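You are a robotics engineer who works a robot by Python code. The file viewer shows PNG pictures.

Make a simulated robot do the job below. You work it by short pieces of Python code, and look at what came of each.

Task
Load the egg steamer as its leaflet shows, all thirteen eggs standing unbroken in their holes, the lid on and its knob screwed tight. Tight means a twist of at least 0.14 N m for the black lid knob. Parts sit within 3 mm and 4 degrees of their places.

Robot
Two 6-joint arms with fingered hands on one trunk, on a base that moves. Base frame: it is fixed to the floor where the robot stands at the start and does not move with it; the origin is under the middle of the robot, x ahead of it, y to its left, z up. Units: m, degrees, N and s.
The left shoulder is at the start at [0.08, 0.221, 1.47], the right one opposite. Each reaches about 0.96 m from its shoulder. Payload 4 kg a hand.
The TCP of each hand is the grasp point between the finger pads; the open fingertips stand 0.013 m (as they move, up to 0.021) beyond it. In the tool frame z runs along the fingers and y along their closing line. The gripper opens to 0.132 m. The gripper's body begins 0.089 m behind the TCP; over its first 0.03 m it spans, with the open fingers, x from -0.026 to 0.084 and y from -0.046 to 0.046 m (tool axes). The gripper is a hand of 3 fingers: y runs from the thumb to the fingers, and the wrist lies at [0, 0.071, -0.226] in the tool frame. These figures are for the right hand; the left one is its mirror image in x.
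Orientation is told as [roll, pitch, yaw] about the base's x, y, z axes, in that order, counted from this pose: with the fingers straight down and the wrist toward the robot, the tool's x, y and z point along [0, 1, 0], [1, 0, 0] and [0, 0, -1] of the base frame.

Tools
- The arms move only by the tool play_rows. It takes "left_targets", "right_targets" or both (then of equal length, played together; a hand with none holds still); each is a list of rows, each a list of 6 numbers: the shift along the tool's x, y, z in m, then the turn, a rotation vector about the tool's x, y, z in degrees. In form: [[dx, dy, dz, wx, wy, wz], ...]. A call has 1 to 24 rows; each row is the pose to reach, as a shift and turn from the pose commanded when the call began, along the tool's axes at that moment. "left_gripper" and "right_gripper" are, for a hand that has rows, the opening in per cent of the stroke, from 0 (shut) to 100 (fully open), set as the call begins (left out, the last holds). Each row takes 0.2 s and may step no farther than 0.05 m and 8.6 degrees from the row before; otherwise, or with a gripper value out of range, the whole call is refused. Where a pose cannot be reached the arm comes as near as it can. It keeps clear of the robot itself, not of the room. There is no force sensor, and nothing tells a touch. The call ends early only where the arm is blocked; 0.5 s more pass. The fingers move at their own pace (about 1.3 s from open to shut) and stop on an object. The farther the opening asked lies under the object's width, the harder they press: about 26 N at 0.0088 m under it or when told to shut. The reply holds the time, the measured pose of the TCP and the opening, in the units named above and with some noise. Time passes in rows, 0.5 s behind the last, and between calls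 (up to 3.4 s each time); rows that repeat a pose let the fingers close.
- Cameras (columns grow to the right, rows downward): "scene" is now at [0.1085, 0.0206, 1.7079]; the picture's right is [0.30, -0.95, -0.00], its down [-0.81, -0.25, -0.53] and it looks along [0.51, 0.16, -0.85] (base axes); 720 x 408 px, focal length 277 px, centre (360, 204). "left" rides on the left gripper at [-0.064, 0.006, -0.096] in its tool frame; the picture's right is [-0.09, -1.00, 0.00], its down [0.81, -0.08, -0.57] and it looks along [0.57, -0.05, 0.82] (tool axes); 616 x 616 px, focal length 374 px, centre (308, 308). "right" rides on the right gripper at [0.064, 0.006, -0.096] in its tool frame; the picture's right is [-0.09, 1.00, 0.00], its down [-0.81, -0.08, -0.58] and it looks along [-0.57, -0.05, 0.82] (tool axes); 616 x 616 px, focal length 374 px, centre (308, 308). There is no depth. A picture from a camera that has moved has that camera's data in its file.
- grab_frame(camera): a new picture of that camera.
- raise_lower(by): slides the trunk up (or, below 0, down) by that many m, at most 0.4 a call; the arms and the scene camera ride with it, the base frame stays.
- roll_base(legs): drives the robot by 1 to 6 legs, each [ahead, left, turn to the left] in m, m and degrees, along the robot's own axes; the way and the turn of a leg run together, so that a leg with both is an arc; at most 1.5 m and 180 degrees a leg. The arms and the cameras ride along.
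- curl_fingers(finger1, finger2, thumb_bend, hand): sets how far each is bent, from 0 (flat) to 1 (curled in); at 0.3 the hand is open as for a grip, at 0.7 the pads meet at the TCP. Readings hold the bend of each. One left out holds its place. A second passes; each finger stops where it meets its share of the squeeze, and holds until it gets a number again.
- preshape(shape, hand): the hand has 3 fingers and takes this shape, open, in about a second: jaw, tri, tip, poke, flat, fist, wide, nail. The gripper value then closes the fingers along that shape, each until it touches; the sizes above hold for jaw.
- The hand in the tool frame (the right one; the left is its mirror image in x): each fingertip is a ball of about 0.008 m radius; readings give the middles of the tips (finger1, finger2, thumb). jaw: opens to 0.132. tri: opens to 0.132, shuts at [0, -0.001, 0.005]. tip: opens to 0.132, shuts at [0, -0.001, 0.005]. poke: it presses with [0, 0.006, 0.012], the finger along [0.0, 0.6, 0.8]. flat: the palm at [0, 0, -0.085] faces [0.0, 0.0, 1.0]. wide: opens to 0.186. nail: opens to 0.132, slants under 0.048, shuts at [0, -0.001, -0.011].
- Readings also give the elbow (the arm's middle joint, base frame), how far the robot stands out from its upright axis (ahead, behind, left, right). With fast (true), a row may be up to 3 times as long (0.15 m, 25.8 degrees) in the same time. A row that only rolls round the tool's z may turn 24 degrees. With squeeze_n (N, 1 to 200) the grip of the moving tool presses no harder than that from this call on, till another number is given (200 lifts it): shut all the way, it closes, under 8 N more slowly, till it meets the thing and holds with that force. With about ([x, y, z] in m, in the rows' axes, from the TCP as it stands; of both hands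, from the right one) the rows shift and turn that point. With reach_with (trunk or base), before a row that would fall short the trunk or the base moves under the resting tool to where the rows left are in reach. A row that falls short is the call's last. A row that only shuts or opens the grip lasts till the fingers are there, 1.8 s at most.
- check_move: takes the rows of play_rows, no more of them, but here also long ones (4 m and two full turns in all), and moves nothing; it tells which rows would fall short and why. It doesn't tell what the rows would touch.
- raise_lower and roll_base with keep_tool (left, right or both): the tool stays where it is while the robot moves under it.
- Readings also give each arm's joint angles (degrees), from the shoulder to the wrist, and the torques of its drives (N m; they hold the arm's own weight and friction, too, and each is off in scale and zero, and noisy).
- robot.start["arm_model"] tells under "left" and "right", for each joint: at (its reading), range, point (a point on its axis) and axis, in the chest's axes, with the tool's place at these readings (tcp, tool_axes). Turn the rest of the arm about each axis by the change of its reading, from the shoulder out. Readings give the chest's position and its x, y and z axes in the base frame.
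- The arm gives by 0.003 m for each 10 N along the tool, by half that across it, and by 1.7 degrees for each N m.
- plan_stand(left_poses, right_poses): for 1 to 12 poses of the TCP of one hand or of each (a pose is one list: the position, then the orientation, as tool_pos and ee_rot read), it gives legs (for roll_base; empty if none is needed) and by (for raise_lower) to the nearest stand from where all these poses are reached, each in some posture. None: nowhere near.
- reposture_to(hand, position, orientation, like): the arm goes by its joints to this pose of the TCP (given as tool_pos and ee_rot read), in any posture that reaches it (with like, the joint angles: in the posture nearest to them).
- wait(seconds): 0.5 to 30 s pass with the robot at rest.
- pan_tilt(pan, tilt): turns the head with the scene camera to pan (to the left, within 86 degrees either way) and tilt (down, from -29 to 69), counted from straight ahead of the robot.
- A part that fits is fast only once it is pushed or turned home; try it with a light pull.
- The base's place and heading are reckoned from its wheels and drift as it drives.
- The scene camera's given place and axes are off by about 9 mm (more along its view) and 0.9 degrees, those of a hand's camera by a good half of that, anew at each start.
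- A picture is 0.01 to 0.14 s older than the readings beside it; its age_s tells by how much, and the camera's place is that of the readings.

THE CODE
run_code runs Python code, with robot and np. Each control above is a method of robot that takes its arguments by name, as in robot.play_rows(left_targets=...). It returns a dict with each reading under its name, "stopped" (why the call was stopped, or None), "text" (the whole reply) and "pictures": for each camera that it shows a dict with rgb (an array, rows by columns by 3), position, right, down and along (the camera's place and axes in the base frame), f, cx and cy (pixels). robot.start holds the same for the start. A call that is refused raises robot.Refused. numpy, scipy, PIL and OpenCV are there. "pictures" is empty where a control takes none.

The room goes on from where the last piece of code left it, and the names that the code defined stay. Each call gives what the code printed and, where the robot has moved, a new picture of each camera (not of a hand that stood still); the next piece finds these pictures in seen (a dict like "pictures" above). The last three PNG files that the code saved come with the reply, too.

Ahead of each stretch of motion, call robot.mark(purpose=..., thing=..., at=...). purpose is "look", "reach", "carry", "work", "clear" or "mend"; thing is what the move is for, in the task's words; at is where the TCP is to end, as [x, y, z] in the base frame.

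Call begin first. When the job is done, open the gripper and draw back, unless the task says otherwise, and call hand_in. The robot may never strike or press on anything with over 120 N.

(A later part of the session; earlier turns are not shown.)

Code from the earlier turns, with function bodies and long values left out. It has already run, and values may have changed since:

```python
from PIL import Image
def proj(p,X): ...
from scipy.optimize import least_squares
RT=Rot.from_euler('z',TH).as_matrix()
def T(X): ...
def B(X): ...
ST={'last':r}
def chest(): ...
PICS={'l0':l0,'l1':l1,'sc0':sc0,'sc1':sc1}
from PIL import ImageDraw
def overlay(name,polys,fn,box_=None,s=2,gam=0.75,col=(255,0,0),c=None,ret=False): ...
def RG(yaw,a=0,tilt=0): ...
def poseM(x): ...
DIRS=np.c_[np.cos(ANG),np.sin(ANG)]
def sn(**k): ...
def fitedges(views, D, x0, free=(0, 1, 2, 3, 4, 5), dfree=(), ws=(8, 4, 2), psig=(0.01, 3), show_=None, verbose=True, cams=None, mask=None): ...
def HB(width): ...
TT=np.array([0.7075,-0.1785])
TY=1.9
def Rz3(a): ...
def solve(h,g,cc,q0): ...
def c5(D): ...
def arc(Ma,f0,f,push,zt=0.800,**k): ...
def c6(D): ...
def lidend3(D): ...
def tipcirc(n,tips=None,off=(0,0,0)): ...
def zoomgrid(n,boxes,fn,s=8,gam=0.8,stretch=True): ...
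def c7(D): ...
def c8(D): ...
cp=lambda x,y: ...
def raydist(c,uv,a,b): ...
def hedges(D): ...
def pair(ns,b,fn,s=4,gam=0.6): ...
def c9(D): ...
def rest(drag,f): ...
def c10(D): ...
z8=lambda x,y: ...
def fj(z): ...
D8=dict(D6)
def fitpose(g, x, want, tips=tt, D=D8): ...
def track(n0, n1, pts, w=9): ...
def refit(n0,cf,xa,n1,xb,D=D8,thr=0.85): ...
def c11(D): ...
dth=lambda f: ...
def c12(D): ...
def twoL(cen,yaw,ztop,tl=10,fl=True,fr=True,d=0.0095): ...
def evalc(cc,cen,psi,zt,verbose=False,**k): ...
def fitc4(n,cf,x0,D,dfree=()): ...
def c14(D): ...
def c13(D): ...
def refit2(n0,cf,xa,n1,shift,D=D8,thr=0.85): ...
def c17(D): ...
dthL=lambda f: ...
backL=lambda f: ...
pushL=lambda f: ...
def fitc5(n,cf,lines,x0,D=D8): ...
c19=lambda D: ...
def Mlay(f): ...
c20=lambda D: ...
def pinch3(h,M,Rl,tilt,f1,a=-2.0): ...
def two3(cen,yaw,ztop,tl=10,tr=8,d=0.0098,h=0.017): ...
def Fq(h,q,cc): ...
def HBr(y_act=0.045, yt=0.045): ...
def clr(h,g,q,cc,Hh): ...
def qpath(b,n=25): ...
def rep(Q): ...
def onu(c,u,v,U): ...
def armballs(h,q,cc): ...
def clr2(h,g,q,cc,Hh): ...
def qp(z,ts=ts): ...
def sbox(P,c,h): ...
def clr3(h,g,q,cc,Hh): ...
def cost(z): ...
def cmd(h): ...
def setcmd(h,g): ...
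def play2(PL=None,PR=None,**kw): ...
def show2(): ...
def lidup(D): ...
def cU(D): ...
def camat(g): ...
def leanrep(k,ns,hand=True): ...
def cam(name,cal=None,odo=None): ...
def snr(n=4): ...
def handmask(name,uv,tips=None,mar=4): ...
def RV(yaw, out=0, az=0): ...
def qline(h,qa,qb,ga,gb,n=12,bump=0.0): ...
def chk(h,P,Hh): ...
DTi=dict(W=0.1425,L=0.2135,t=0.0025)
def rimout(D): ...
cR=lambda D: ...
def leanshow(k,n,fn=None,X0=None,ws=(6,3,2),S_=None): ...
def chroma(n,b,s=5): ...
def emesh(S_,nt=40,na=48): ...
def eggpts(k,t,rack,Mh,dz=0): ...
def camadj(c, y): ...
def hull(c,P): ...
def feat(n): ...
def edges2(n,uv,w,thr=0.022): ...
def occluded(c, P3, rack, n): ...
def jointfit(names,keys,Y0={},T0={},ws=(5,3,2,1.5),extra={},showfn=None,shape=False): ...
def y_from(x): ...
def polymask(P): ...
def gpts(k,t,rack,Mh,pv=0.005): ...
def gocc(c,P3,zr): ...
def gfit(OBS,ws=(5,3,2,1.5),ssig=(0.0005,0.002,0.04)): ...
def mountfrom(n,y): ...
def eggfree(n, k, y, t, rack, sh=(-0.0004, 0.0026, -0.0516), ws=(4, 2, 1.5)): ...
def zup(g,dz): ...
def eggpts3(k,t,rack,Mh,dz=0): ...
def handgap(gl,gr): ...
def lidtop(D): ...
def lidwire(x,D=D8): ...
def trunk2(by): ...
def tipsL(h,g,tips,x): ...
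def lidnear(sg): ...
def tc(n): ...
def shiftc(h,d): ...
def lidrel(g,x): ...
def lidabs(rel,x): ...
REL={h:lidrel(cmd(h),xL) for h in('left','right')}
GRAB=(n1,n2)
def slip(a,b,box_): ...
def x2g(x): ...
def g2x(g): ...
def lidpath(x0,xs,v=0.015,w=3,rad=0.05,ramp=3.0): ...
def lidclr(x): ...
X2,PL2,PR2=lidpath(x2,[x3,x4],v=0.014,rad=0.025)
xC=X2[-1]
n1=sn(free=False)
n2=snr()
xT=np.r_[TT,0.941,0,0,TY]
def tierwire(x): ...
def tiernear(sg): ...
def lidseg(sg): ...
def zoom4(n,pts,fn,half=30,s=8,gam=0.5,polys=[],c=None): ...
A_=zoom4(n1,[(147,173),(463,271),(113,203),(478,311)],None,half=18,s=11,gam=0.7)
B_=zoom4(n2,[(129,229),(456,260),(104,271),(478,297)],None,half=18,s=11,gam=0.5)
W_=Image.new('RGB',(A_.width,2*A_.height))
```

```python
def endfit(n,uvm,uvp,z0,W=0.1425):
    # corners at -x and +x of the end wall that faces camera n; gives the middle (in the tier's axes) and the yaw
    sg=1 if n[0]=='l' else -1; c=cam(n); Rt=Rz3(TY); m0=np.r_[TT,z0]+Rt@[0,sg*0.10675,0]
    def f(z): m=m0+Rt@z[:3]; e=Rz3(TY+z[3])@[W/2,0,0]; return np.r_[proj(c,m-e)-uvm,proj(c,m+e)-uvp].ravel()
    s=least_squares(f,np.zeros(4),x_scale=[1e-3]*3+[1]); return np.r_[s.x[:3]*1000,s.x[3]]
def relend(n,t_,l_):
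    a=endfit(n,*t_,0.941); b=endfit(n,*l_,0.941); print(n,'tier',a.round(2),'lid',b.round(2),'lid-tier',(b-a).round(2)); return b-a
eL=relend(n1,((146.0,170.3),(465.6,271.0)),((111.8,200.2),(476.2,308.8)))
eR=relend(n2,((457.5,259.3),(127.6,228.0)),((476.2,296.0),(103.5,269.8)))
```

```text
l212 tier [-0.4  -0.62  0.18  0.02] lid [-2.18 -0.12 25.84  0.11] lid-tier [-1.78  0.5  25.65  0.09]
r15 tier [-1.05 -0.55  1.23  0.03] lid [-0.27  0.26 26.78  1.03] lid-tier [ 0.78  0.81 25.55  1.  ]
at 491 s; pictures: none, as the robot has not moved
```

```python
xN=xC+[0.001,-0.0006,0,0,0.8,-0.65]; xN[2]=0.9857
X3,PL3,PR3=lidpath(xC,[xN],v=0.004,ramp=2.0); r=play2(PL3,PR3); xC=xN
n1=sn(free=False); n2=snr(); print(n1,n2)
def cornerpix(n,x,z):
    sg=1 if n[0]=='l' else -1; o,R=poseM(x); return [tuple(np.round(proj(cam(n),o+R@[s*0.07125,sg*0.10675,z]).ravel()).astype(int)) for s in(-1,1)]
def cornersheet(n1,n2,fn='a.png',half=18,s=11):
    A_=zoom4(n1,cornerpix(n1,xT,0)+[(113,203),(478,311)],None,half=half,s=s,gam=0.7); B_=zoom4(n2,cornerpix(n2,xT,0)+[(478,297),(104,271)],None,half=half,s=s,gam=0.5)
    W_=Image.new('RGB',(A_.width,2*A_.height)); W_.paste(A_,(0,0)); W_.paste(B_,(0,A_.height)); W_.save(fn)
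cornersheet(n1,n2)
```

```text
l [ 0.7076 -0.0694  0.98  ] m-c [-1.6  0.2  0.5] [-0.  -0.2  0.2] q [  -5   15    0  104  -16  -86 -140] tq [-2.17, 13.86, -0.18, 6.87, 0.54, 0.73, 0.22] w 0.0423 [0.56, 0.05, 0.61] [[-0.0117, 0.03, 0.0061], [0.012, 0.0987, -0.0092], [-0.0001, -0.0263, 0.0047]]
r [ 0.7142 -0.3024  0.9768] m-c [ 1.7 -1.  -0.1] [-0.1  0.1 -0.1] q [-12  35   0  71  21 -72 160] tq [-2.6, 28.53, 0.61, 7.71, 0.79, 0.65, 0.26] w 0.1145 [0.04, 0.58, 0.6] [[0.0118, 0.0998, -0.0102], [-0.0119, 0.0263, 0.0068], [0.001, -0.0275, 0.0049]]
t 492.1 chest [0.0915, -0.0068, 1.4311]
l213 r16
at 492 s; pictures: scene, right, left, a.png
```

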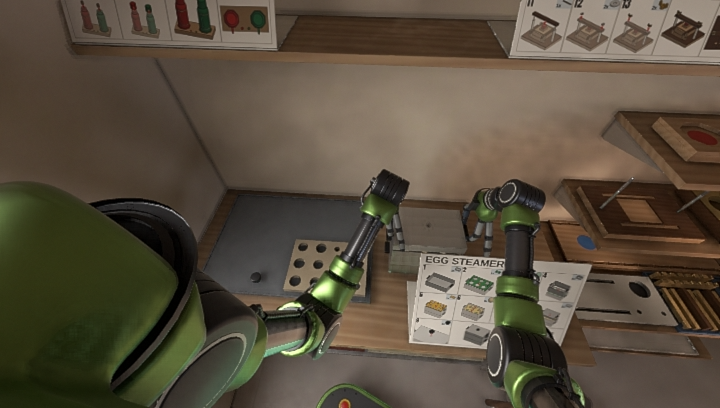

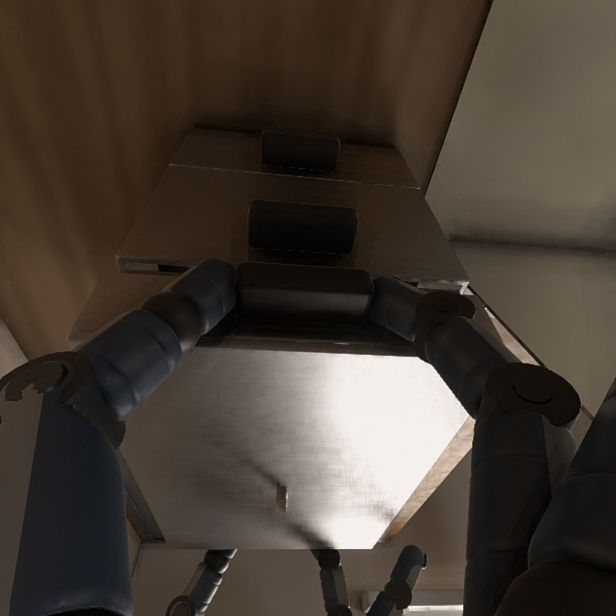

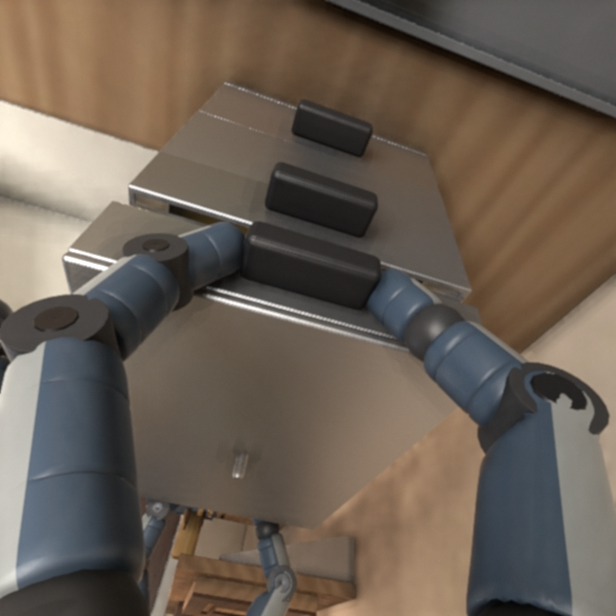

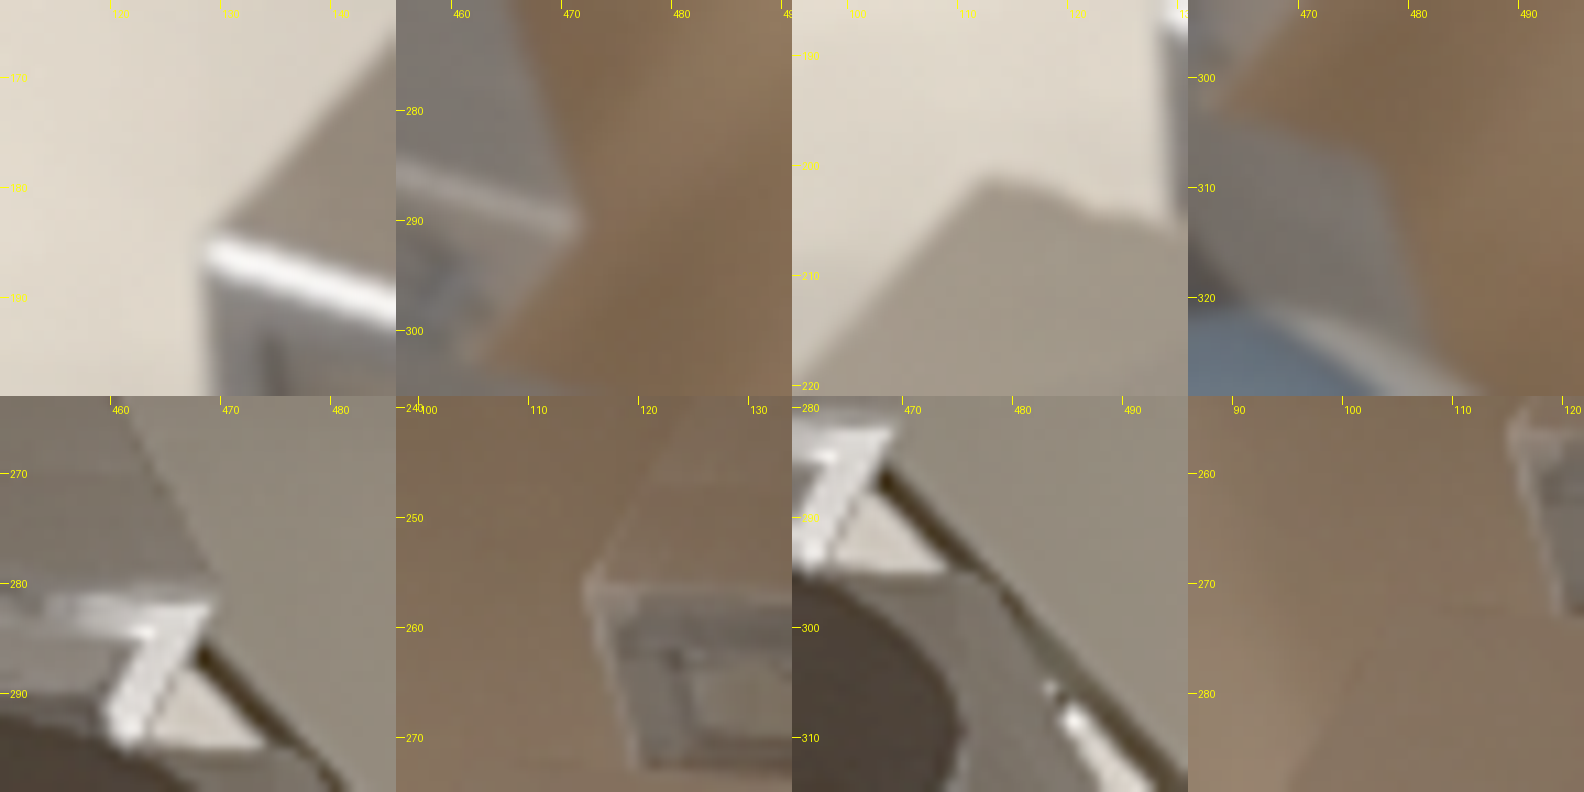

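```python
eL=relend(n1,((127.8,185.6),(472.3,290.3)),((112.3,200.7),(476.8,307.6)))
eR=relend(n2,((470.0,281.2),(114.7,255.5)),((476.9,295.1),(104.5,271.3)))
im=PICS[n2]['f32'][250:310,80:140].mean(2); im=(im-np.percentile(im,3))/(np.percentile(im,90)-np.percentile(im,3))
Image.fromarray((im.clip(0,1)*255).astype(np.uint8)).resize((720,720),Image.BICUBIC).save('a.png')
```

```text
l213 tier [ 0.   -1.22  0.58  0.16] lid [-0.71 -1.4  11.44  0.41] lid-tier [-0.71 -0.18 10.85  0.26]
r16 tier [-0.16 -1.    1.06 -0.25] lid [ 0.47 -0.9  10.3   0.06] lid-tier [0.63 0.1  9.24 0.3 ]
at 492 s; pictures: a.png
```

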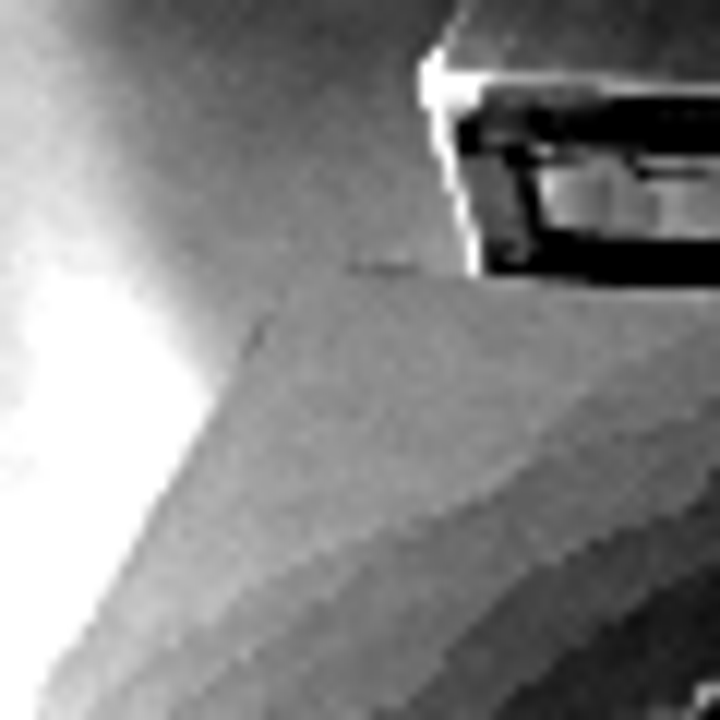

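```python
xa=xC+[0,0,-0.0005,-0.2,0,-0.38]; xb=xa+[0,0,-0.0047,0,0,0]
Xs=[xC+(xa-xC)*0.6,xa,xa+(xb-xa)*0.2,xa+(xb-xa)*0.5,xa+(xb-xa)*0.8,xb]
r=play2([lidabs(REL['left'],x) for x in Xs],[lidabs(REL['right'],x) for x in Xs]); xC=xb
n1=sn(free=False); n2=snr(); print(n1,n2); cornersheet(n1,n2)
```

```text
l [ 0.7077 -0.0692  0.9744] m-c [-2.2  0.5  0.4] [ 0.2 -0.1  0.1] q [  -5   14    0  103  -16  -84 -140] tq [-2.32, 13.75, -0.53, 6.98, 0.43, 0.68, 0.22] w 0.0423 [0.56, 0.05, 0.61] [[-0.0117, 0.03, 0.0061], [0.012, 0.0987, -0.0092], [-0.0001, -0.0263, 0.0047]]
r [ 0.7111 -0.3016  0.9721] m-c [-0.5 -0.2  0. ] [ 0.1  0.  -0.2] q [-12  34   0  71  21 -72 160] tq [-2.59, 28.32, 0.44, 7.64, 0.77, 0.68, 0.28] w 0.1145 [0.04, 0.58, 0.6] [[0.0118, 0.0998, -0.0102], [-0.0119, 0.0263, 0.0068], [0.001, -0.0275, 0.0049]]
t 493.6 chest [0.0916, -0.0068, 1.4311]
l214 r17
at 494 s; pictures: scene, right, left, a.png
```

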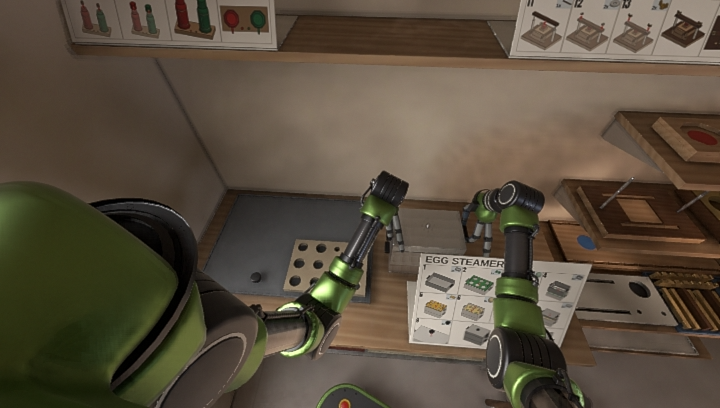

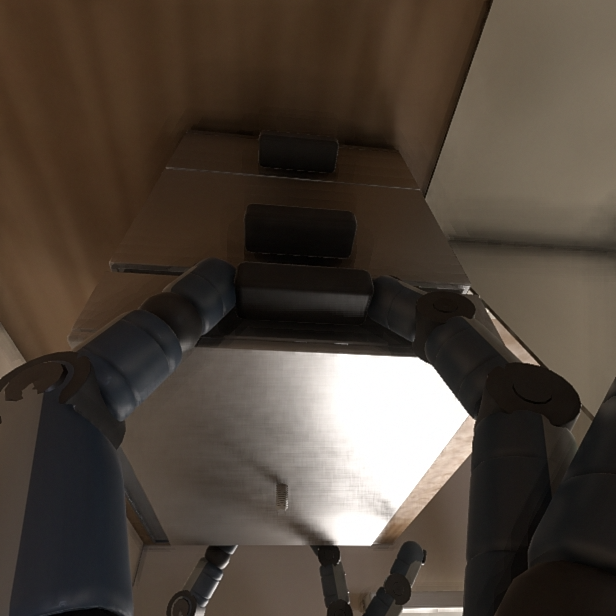

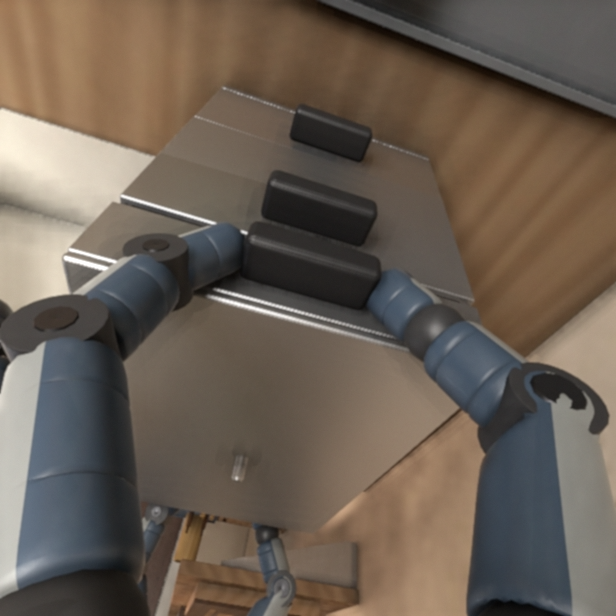

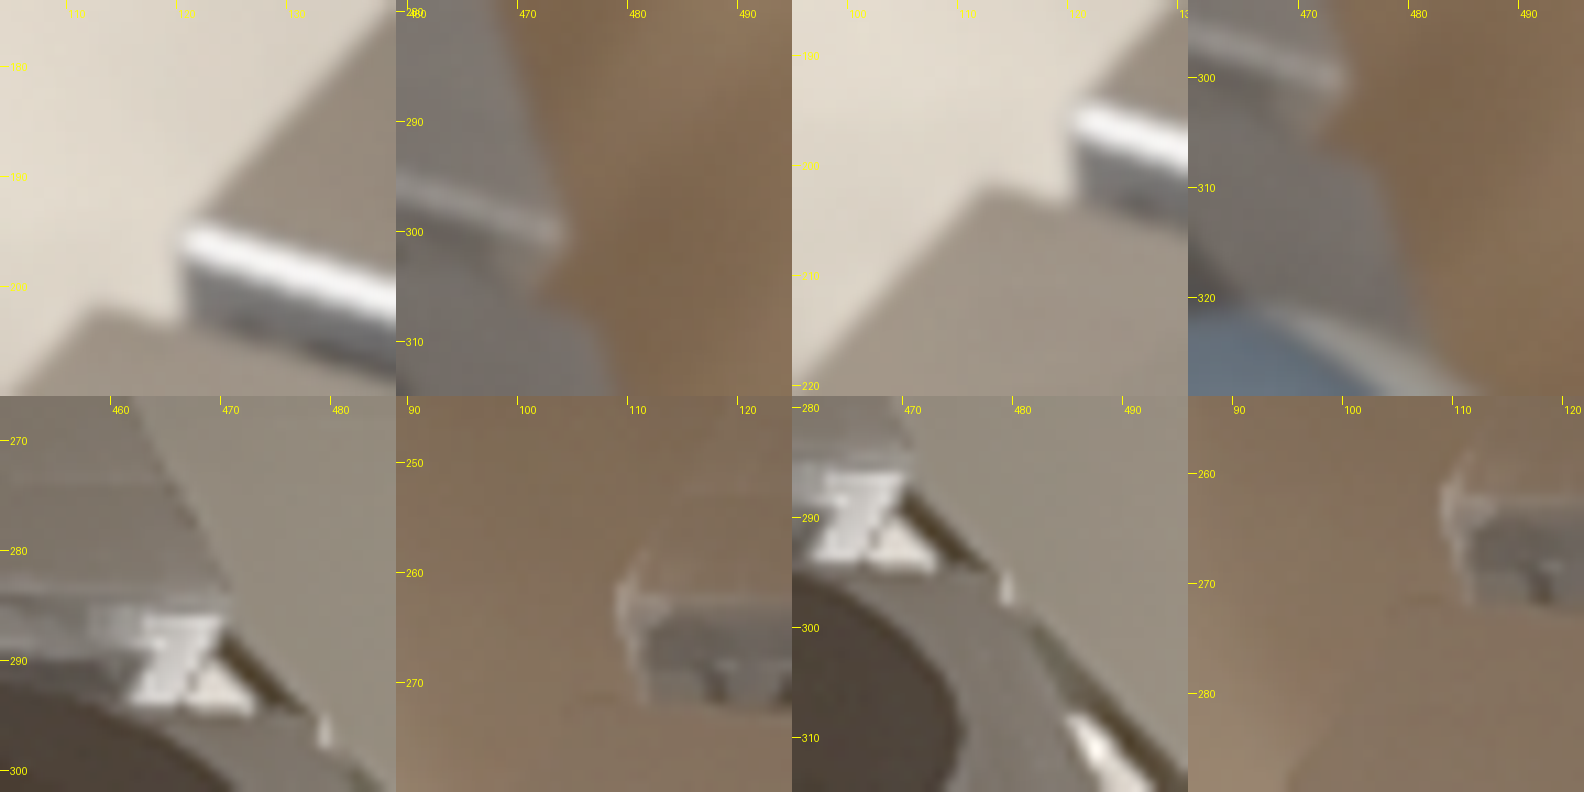

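```python
eL=relend(n1,((119.8,195.4),(475.2,300.3)),((112.5,201.1),(476.8,307.6)))
eR=relend(n2,((471.3,284.2),(108.6,262.3)),((477.3,295.2),(104.8,271.3)))
```

```text
l214 tier [-0.32 -1.17  0.97  0.  ] lid [-0.8  -1.08  5.53  0.01] lid-tier [-0.48  0.09  4.56  0.01]
r17 tier [-0.83 -0.67  0.84  0.08] lid [-1.56 -0.41  6.67 -0.39] lid-tier [-0.72  0.27  5.83 -0.47]
at 494 s; pictures: none, as the robot has not moved
```

```python
xb=xC+[0.0005,0,-0.0058,0.15,0,0]
Xs=[xC+(xb-xC)*f for f in(0.15,0.4,0.65,0.87,1)]
r=play2([lidabs(REL['left'],x) for x in Xs],[lidabs(REL['right'],x) for x in Xs]); xC=xb
n1=sn(free=False); n2=snr(); print(n1,n2); cornersheet(n1,n2)
```

```text
l [ 0.7088 -0.0688  0.9697] m-c [-1.7  0.8  1.2] [ 0.  -0.2  0.1] q [  -4   14    0  102  -16  -84 -140] tq [-1.71, 13.58, -0.37, 6.25, 0.43, 0.49, 0.1] w 0.0424 [0.56, 0.05, 0.61] [[-0.0117, 0.03, 0.0061], [0.012, 0.0987, -0.0092], [-0.0001, -0.0263, 0.0047]]
r [ 0.7134 -0.3029  0.9685] m-c [ 1.2 -1.5  2.5] [-0.  -0.1 -0.2] q [-12  34   0  70  21 -71 160] tq [-2.14, 27.89, 0.79, 6.98, 0.64, 0.6, 0.2] w 0.1145 [0.04, 0.58, 0.6] [[0.0118, 0.0998, -0.0102], [-0.0119, 0.0263, 0.0068], [0.001, -0.0275, 0.0049]]
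t 495.0 chest [0.0891, -0.0071, 1.4324]
l215 r18
at 495 s; pictures: scene, right, left, a.png
```

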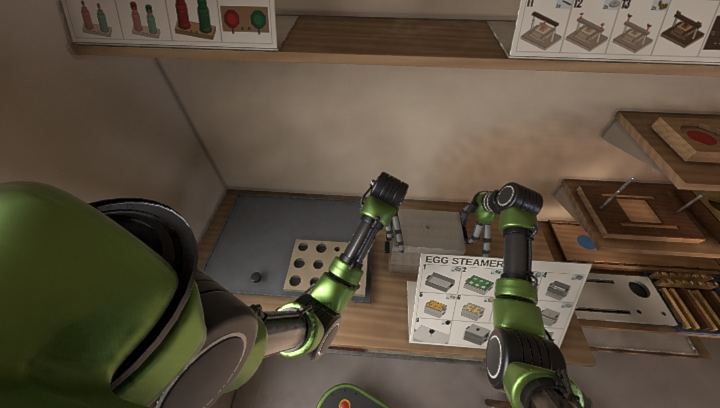

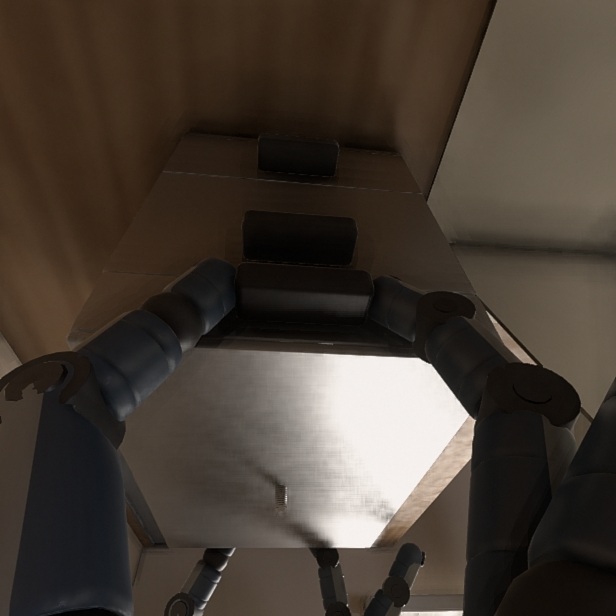

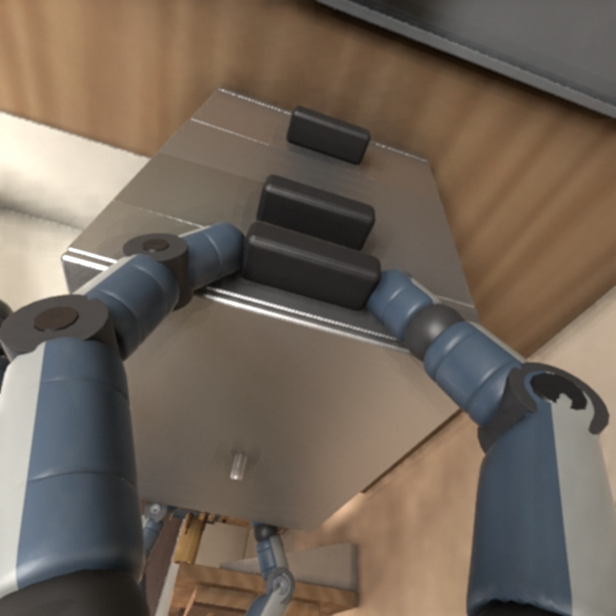

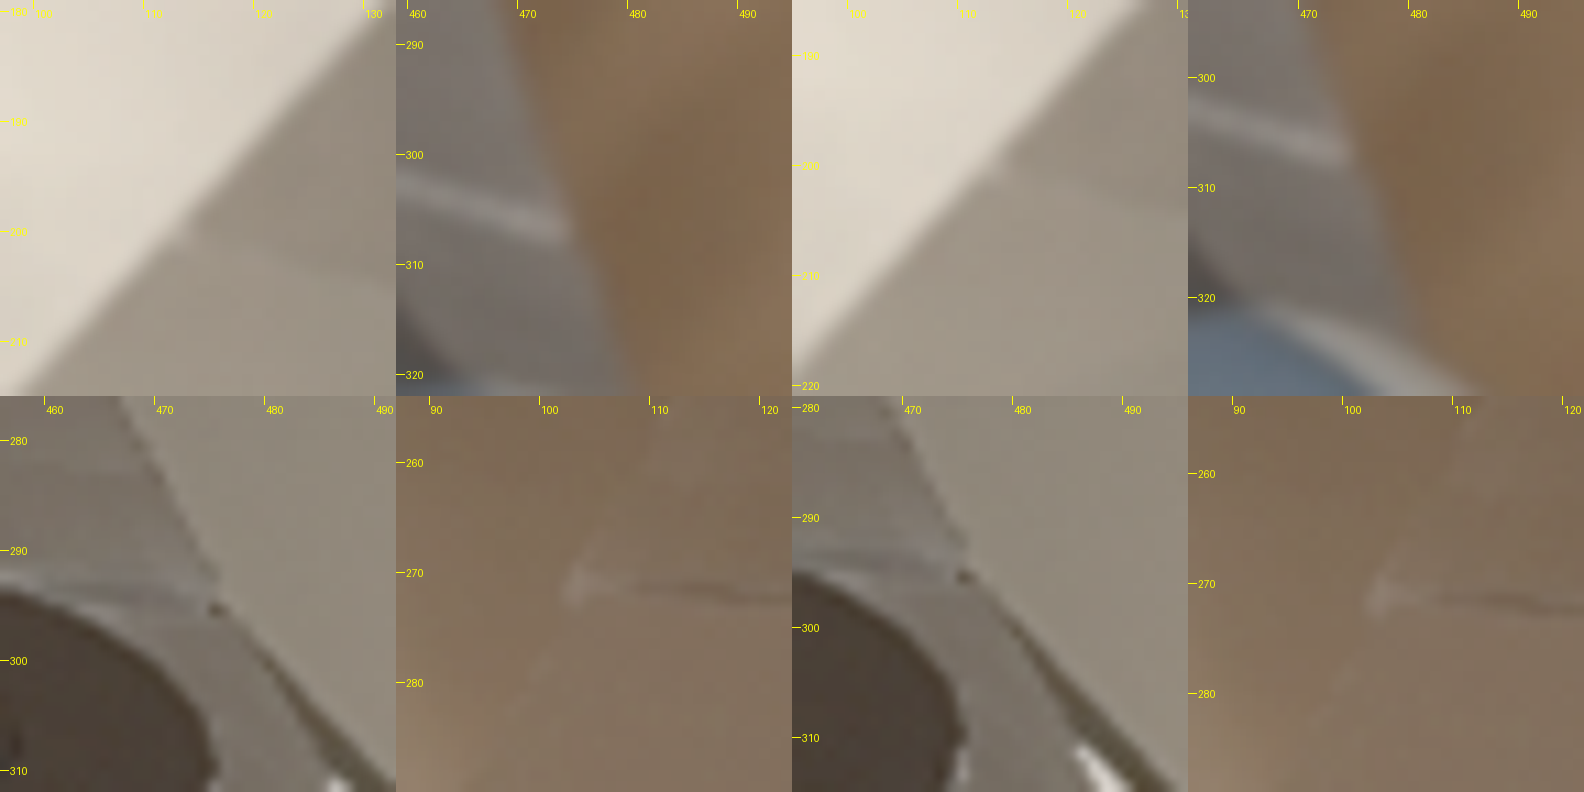

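```python
K0=np.array([0.573,0.352,0.825]); found=[]
for n in PICS:
    if n[0] in 'lr' and n[1:].isdigit():
        try: c=cam(n)
        except Exception: continue
        d=(K0-c['position'])@c['along']
        if d>0.05:
            uv=proj(c,K0).ravel()
            if 15<uv[0]<600 and 15<uv[1]<600 and not('tips' in PICS[n] and handmask(n,uv[None])[0]): found.append((round(np.linalg.norm(K0-c['position']),3),n,uv.round().astype(int)))
found.sort(key=lambda a:a[0]); print([(f[0],f[1]) for f in found])
W_=Image.new('RGB',(1600,960))
for i,(d,n,uv) in enumerate(found[:15]):
    hf=int(0.04*374/d); im=overlay(n,[],None,box_=(uv[0]-hf,uv[1]-hf,uv[0]+hf,uv[1]+hf),s=160/hf,gam=0.55,ret=True); ImageDraw.Draw(im).text((4,4),n,fill=(255,255,0)); W_.paste(im,(320*(i%5),320*(i//5)))
W_.save('a.png'); print(T(chest()[0]),np.degrees(np.arctan2(RT[1,0],RT[0,0])),(RT.T@chest()[1]).round(2))
```

```text
[(np.float64(0.129), 'l207'), (np.float64(0.223), 'l32'), (np.float64(0.257), 'l18'), (np.float64(0.27), 'l128'), (np.float64(0.413), 'r10'), (np.float64(0.413), 'r11'), (np.float64(0.413), 'r12'), (np.float64(0.433), 'r9'), (np.float64(0.437), 'r13'), (np.float64(0.459), 'r8'), (np.float64(0.561), 'r14'), (np.float64(0.778), 'r18'), (np.float64(0.779), 'r17'), (np.float64(0.781), 'r16'), (np.float64(0.784), 'r15'), (np.float64(0.803), 'r2'), (np.float64(0.803), 'r3'), (np.float64(0.803), 'r4'), (np.float64(0.803), 'r5'), (np.float64(0.803), 'r6'), (np.float64(0.803), 'r7')]
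[ 0.0876 -0.0179  1.4324] 7.0 [[ 0.93  0.37  0.  ]
 [-0.37  0.93 -0.  ]
 [-0.   -0.    1.  ]]
at 495 s; pictures: a.png
```

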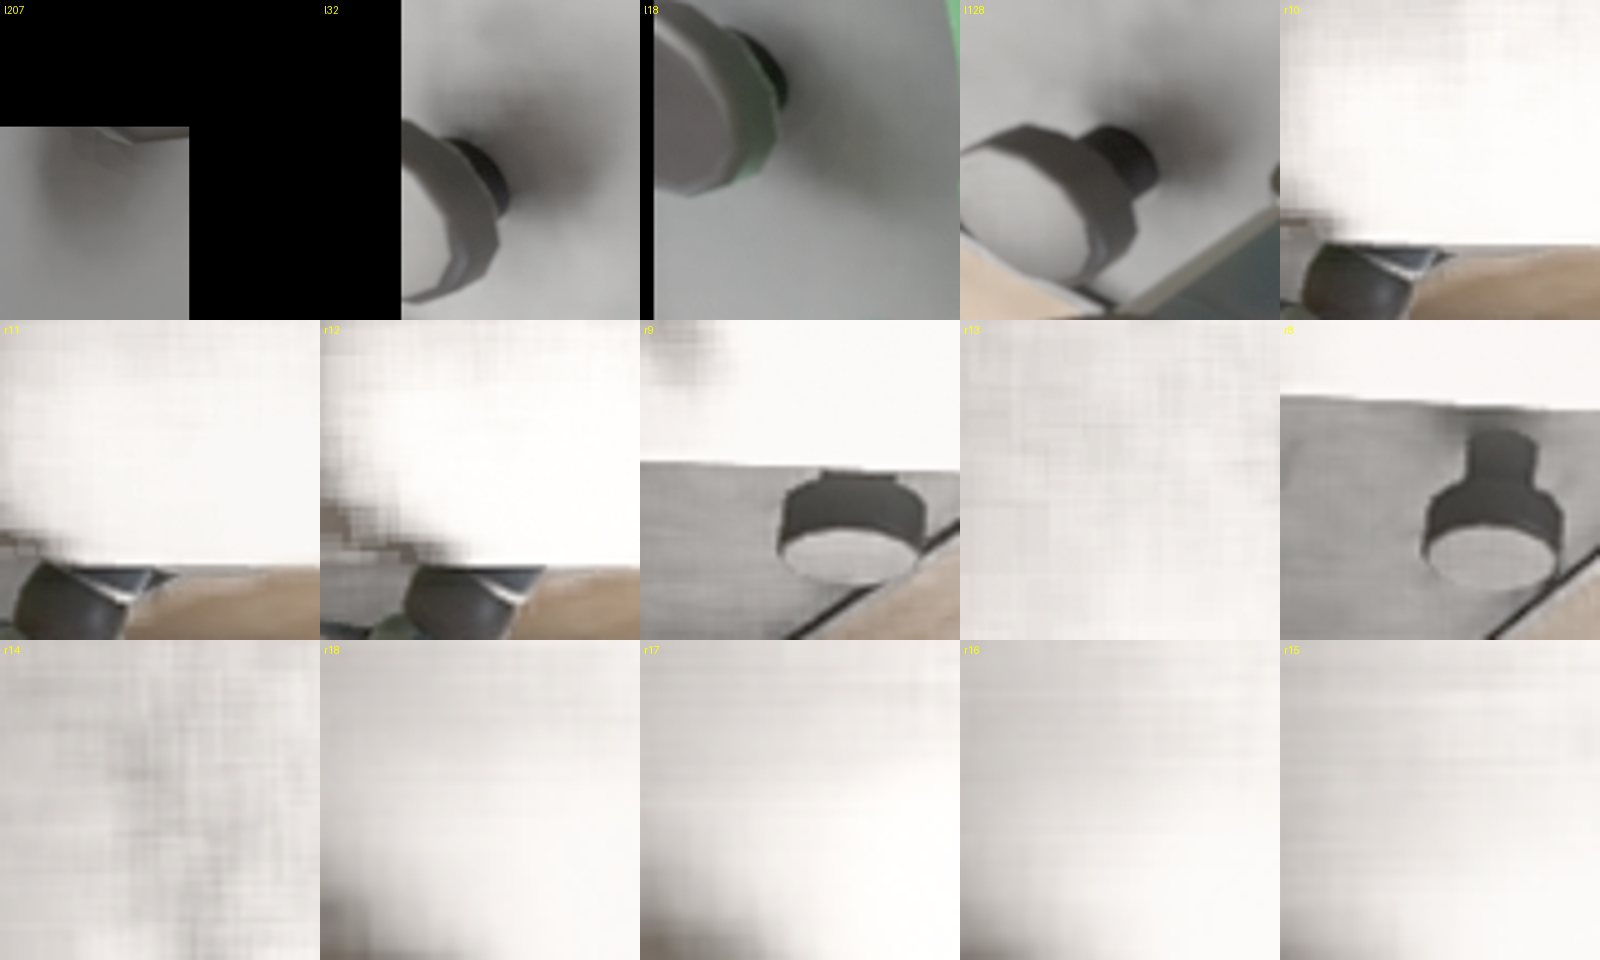

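```python
def knobwire(p,o=None,R=np.eye(3)):
    # p: u,v,head radius,head bottom,head top (over the foot),stem radius
    o=np.r_[p[0],p[1],0.805] if o is None else o; a=np.linspace(0,2*np.pi,49); c=np.c_[np.cos(a),np.sin(a),0*a]
    return [(c*r_+[0,0,z])@R.T+o for r_,z in((p[2],p[3]),(p[2],p[4]),(p[5],0),(p[5],p[3]))]
def knobfit(names,p0,ws=(10,6,3,2),free=range(6)):
    p=np.array(p0,float); free=list(free); C={n:cam(n) for n in names}
    for w in ws:
        E=[]
        for n in names:
            Wf=knobwire(p); uv,hh,_=hull(C[n],np.vstack(Wf[:2])); ww=w*(1 if n[0]=='l' else 0.4); h,g=edges2(n,uv,max(ww,1.5)); us,hs,_=hull(C[n],np.vstack(Wf[2:])); g&=~((uv@DIRS.T)<hs+2).all(1)&~handmask(n,uv); E.append((n,0,h,g))
            h,g=edges2(n,us,max(ww,1.5)); g&=~((us@DIRS.T)<hh+2).all(1)&~handmask(n,us)
            if n!='r9': E.append((n,2,h,g))
        def f(z,split=False):
            pp=p.copy(); pp[free]=z; Wf=knobwire(pp); rr=[(proj(C[n],np.vstack(Wf[i:i+2]))@DIRS[g].T).max(0)-h[g] if g.any() else np.zeros(0) for n,i,h,g in E]
            return rr if split else np.concatenate(rr)
        s=least_squares(f,p[free],x_scale=1e-3,loss='cauchy',f_scale=max(w/4,0.7)); p[free]=s.x
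    print(p.round(4),[(n,i,int(g.sum()),round(float(np.median(r_)),1) if g.any() else 0) for (n,i,h,g),r_ in zip(E,f(s.x,True))]); return p
def knobsheet(names,p,fn='a.png'):
    W_=Image.new('RGB',(400*len(names),400))
    for i,n in enumerate(names):
        c=cam(n); X=np.r_[p[:2],0.825]; uv=proj(c,X).ravel().astype(int); hf=int(0.04*374/((X-c['position'])@c['along'])); im=overlay(n,knobwire(p),None,box_=(uv[0]-hf,uv[1]-hf,uv[0]+hf,uv[1]+hf),s=200/hf,gam=0.55,ret=True); W_.paste(im,(400*i,0))
    W_.save(fn)
pK=np.array([0.561,0.353,0.018,0.024,0.038,0.009]); knobsheet(['l18','l32','l128','r8'],pK,'b.png')
pK=knobfit(['l18','l32','l128','r8','r9'],pK); knobsheet(['l18','l32','l128','r8'],pK)
```

```text
Traceback (most recent call last):
  File "code328", line 24, in <module>
    pK=knobfit(['l18','l32','l128','r8','r9'],pK); knobsheet(['l18','l32','l128','r8'],pK)
  File "code328", line 10, in knobfit
    Wf=knobwire(p); uv,hh,_=hull(C[n],np.vstack(Wf[:2])); ww=w*(1 if n[0]=='l' else 0.4); h,g=edges2(n,uv,max(ww,1.5)); us,hs,_=hull(C[n],np.vstack(Wf[2:])); g&=~((uv@DIRS.T)<hs+2).all(1)&~handmask(n,uv); E.append((n,0,h,g))
                                                                                                                                                                                             ~~~~~~~~^^^^^^
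  File "code277", line 12, in handmask
    tips=np.array(tips if tips is not None else PICS[name]['tips']); y1,y2=tips[0,1],tips[1,1]
                                                ~~~~~~~~~~^^^^^^^^
KeyError: 'tips'
at 495 s; pictures: b.png
```

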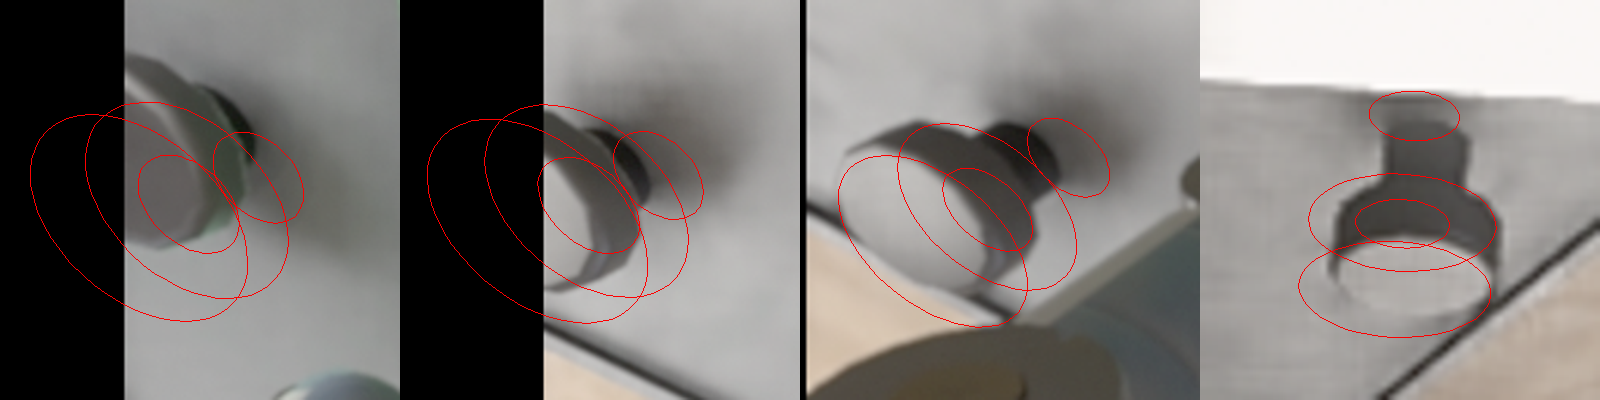

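```python
_hm=handmask
def handmask(name,uv,tips=None,mar=4):
    return _hm(name,uv,tips,mar) if (tips is not None or 'tips' in PICS[name]) else np.zeros(len(uv),bool)
pK=np.array([0.5555,0.360,0.0165,0.021,0.033,0.008]); knobsheet(['l18','l32','l128','r8'],pK,'b.png')
pK=knobfit(['l18','l32','l128','r8','r9'],pK); knobsheet(['l18','l32','l128','r8'],pK)
```

```text
[0.5538 0.3618 0.0163 0.0184 0.0286 0.0086] [('l18', 0, 36, -0.1), ('l18', 2, 33, -0.1), ('l32', 0, 13, 1.8), ('l32', 2, 27, -0.3), ('l128', 0, 79, -0.3), ('l128', 2, 47, -0.0), ('r8', 0, 76, 0.2), ('r8', 2, 48, -0.7), ('r9', 0, 80, 0.2)]
at 495 s; pictures: b.png, a.png
```

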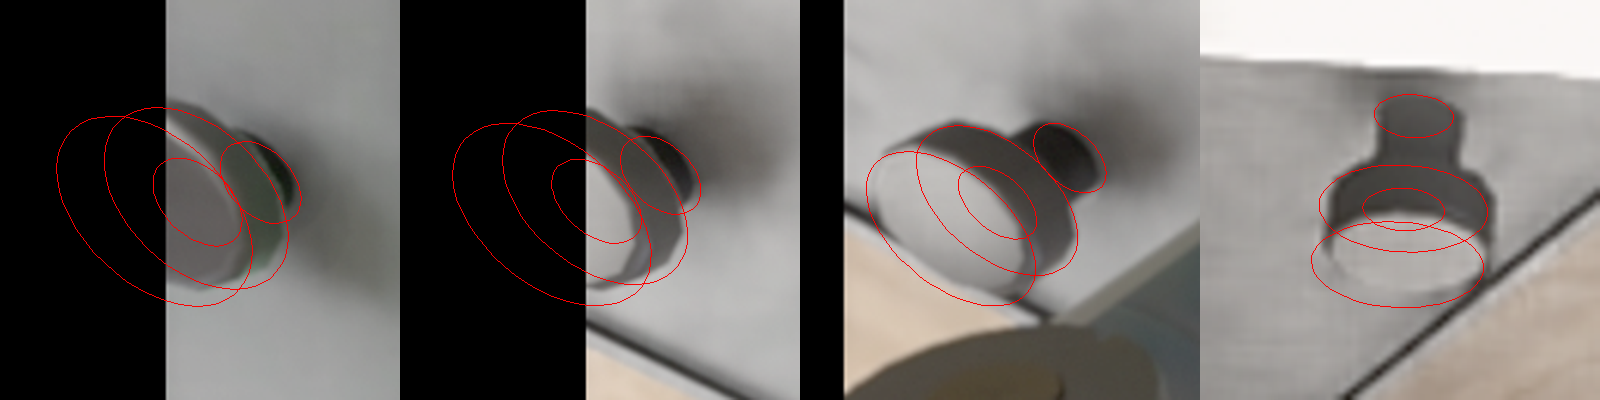

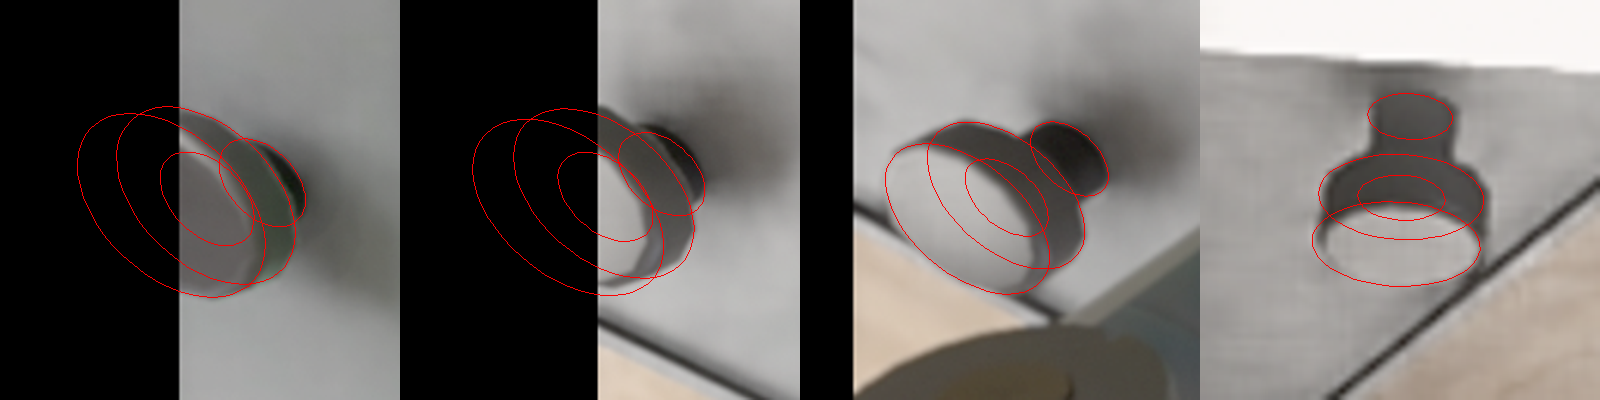

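```python
c_now=chest(); qL0=np.array(ST['last']['left_joint angles'],float)
def kgrip(X,yaw,a=0,tilt=0,my=0.0015):
    R=RG(yaw,a,tilt); return B(X)-R@np.array([-0.0005,my,0.009]),R
XS=np.r_[TT,0.974+0.0235+0.004]
for dzT in(-0.03,0,0.04,0.08):
    cc=(c_now[0]+[0,0,dzT],c_now[1]); out={}
    for ys in(np.arange(-170,-231,-10),np.arange(-160,181,10)):
        q=qL0.copy()
        for y in ys:
            g=kgrip(XS,y); q,e,cl=solve('left',g,cc,q); out[y]=(q.round(0).astype(int).tolist(),round(e,1),round(clr3('left',g,q,cc,HB(0.03))[0],3))
    print('trunk',dzT)
    for y in sorted(out)[::2]: print('  ',y,out[y])
cc=c_now
```

```text
trunk -0.03
   -230 ([-15, 26, 0, 98, -2, -83, -172], 21.0, np.float64(0.074))
   -210 ([-15, 27, 0, 97, -6, -84, -172], 2.3, np.float64(0.074))
   -190 ([-17, 28, 0, 95, -18, -87, -156], 0.0, np.float64(0.068))
   -170 ([-19, 30, 0, 91, -30, -93, -138], 0.0, np.float64(0.062))
   -150 ([-21, 33, 0, 86, -39, -102, -122], 0.0, np.float64(0.058))
   -130 ([-21, 37, 0, 80, -44, -112, -106], 0.0, np.float64(0.055))
   -110 ([-21, 38, 0, 76, -45, -115, -91], 8.9, np.float64(0.05))
   -90 ([-20, 36, 0, 75, -42, -115, -76], 22.1, np.float64(0.044))
   -70 ([-18, 33, 0, 78, -33, -115, -56], 33.9, np.float64(0.038))
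   -50 ([-16, 28, 0, 84, -16, -115, -26], 42.1, np.float64(0.04))
   -30 ([-13, 27, 0, 86, 7, -115, 11], 43.7, np.float64(0.047))
   -10 ([-11, 31, 0, 81, 27, -115, 45], 38.0, np.float64(0.06))
   10 ([-9, 35, 0, 76, 39, -115, 69], 27.3, np.float64(0.076))
   30 ([-8, 37, 0, 76, 44, -115, 85], 14.5, np.float64(0.083))
   50 ([-7, 38, 0, 78, 44, -115, 99], 1.1, np.float64(0.094))
   70 ([-7, 34, 0, 84, 41, -106, 115], 0.0, np.float64(0.095))
   90 ([-8, 31, 0, 90, 34, -96, 131], 0.0, np.float64(0.094))
   110 ([-10, 28, 0, 94, 23, -89, 148], 0.0, np.float64(0.089))
   130 ([-12, 27, 0, 96, 10, -84, 167], 0.0, np.float64(0.082))
   150 ([-13, 26, 0, 97, 3, -83, 172], 13.5, np.float64(0.081))
   170 ([-13, 26, 0, 98, -1, -83, 172], 32.3, np.float64(0.081))
trunk 0
   -230 ([-16, 24, 0, 95, -4, -78, -172], 20.8, np.float64(0.083))
   -210 ([-15, 25, 0, 94, -6, -79, -172], 1.8, np.float64(0.082))
   -190 ([-17, 26, 0, 93, -19, -83, -154], 0.0, np.float64(0.079))
   -170 ([-19, 28, 0, 89, -30, -89, -136], 0.0, np.float64(0.073))
   -150 ([-21, 31, 0, 84, -38, -98, -119], 0.0, np.float64(0.071))
   -130 ([-21, 35, 0, 77, -43, -109, -103], 0.0, np.float64(0.069))
   -110 ([-20, 38, 0, 72, -43, -115, -87], 5.0, np.float64(0.067))
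   -90 ([-19, 38, 0, 68, -39, -115, -72], 18.0, np.float64(0.061))
   -70 ([-17, 72, 0, 2, -21, -115, -34], 11.1, np.float64(0.075))
   -50 ([-15, 72, 0, 2, -9, -115, -15], 12.6, np.float64(0.085))
   -30 ([-14, 72, 0, 2, 4, -115, 7], 13.2, np.float64(0.084))
   -10 ([-12, 72, 0, 2, 16, -115, 27], 11.6, np.float64(0.078))
   10 ([-9, 72, 0, 2, 27, -114, 44], 12.2, np.float64(0.077))
   30 ([-8, 72, 0, 2, 35, -107, 61], 15.8, np.float64(0.083))
   50 ([-7, 71, 0, 2, 40, -99, 77], 20.1, np.float64(0.094))
   70 ([-7, 71, 0, 2, 41, -90, 94], 24.7, np.float64(0.109))
   90 ([-7, 72, 0, 2, 38, -81, 112], 29.3, np.float64(0.115))
   110 ([-9, 72, 0, 2, 29, -72, 133], 33.2, np.float64(0.1))
   130 ([-12, 72, 0, 2, 13, -65, 160], 35.6, np.float64(0.089))
   150 ([-11, 72, 0, 2, 8, -64, 172], 37.8, np.float64(0.082))
   170 ([-8, 72, 0, 2, 14, -62, 172], 46.4, np.float64(0.081))
trunk 0.04
   -230 ([-17, 22, 0, 91, -6, -72, -172], 20.3, np.float64(0.089))
   -210 ([-15, 23, 0, 91, -6, -74, -172], 1.3, np.float64(0.082))
   -190 ([-17, 24, 0, 89, -19, -77, -152], 0.0, np.float64(0.081))
   -170 ([-19, 26, 0, 85, -30, -84, -133], 0.0, np.float64(0.081))
   -150 ([-21, 30, 0, 80, -38, -94, -115], 0.0, np.float64(0.083))
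   -130 ([-21, 33, 0, 73, -42, -104, -99], 0.0, np.float64(0.08))
   -110 ([-20, 38, 0, 66, -41, -114, -82], 0.0, np.float64(0.072))
   -90 ([-19, 57, 0, 25, -32, -115, -56], 10.9, np.float64(0.07))
   -70 ([-18, 69, 0, 2, -20, -112, -31], 8.1, np.float64(0.075))
   -50 ([-15, 69, 0, 2, -9, -115, -13], 6.5, np.float64(0.085))
   -30 ([-13, 69, 0, 2, 4, -115, 6], 6.5, np.float64(0.084))
   -10 ([-11, 69, 0, 2, 16, -114, 24], 7.3, np.float64(0.078))
   10 ([-9, 69, 0, 2, 26, -110, 42], 9.7, np.float64(0.077))
   30 ([-8, 69, 0, 2, 34, -103, 58], 13.2, np.float64(0.083))
   50 ([-7, 68, 0, 2, 39, -95, 74], 17.5, np.float64(0.094))
   70 ([-7, 68, 0, 2, 41, -86, 91], 22.2, np.float64(0.109))
   90 ([-7, 68, 0, 2, 39, -76, 109], 26.8, np.float64(0.115))
   110 ([-9, 69, 0, 2, 30, -67, 131], 30.7, np.float64(0.1))
   130 ([-12, 69, 0, 2, 14, -60, 158], 33.2, np.float64(0.089))
   150 ([-11, 69, 0, 2, 9, -58, 172], 35.3, np.float64(0.082))
   170 ([-8, 68, 0, 2, 16, -57, 172], 43.8, np.float64(0.081))
trunk 0.08
   -230 ([-18, 20, 0, 87, -8, -65, -172], 19.7, np.float64(0.089))
   -210 ([-15, 21, 0, 86, -6, -67, -172], 0.8, np.float64(0.082))
   -190 ([-17, 22, 0, 84, -19, -71, -150], 0.0, np.float64(0.081))
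   -170 ([-19, 25, 0, 80, -31, -79, -130], 0.0, np.float64(0.081))
   -150 ([-21, 28, 0, 75, -38, -89, -112], 0.0, np.float64(0.083))
   -130 ([-21, 33, 0, 68, -41, -100, -95], 0.0, np.float64(0.08))
   -110 ([-20, 37, 0, 60, -39, -110, -77], 0.0, np.float64(0.072))
   -90 ([-19, 43, 0, 48, -33, -115, -59], 3.9, np.float64(0.07))
   -70 ([-17, 58, 0, 18, -21, -115, -33], 5.6, np.float64(0.075))
   -50 ([-16, 66, 0, 2, -9, -110, -12], 3.6, np.float64(0.085))
   -30 ([-13, 66, 0, 2, 4, -111, 5], 3.4, np.float64(0.084))
   -10 ([-11, 66, 0, 2, 15, -109, 23], 4.5, np.float64(0.078))
   10 ([-9, 66, 0, 2, 26, -105, 40], 6.9, np.float64(0.077))
   30 ([-8, 65, 0, 2, 34, -98, 56], 10.3, np.float64(0.083))
   50 ([-7, 65, 0, 2, 39, -90, 71], 14.5, np.float64(0.094))
   70 ([-7, 65, 0, 2, 42, -81, 87], 19.2, np.float64(0.109))
   90 ([-7, 65, 0, 2, 40, -71, 105], 23.8, np.float64(0.115))
   110 ([-9, 65, 0, 2, 32, -62, 127], 27.7, np.float64(0.1))
   130 ([-12, 66, 0, 2, 15, -54, 156], 30.2, np.float64(0.089))
   150 ([-11, 65, 0, 2, 9, -52, 172], 32.3, np.float64(0.082))
   170 ([-7, 65, 0, 2, 17, -50, 172], 40.8, np.float64(0.081))
at 495 s; pictures: none, as the robot has not moved
```

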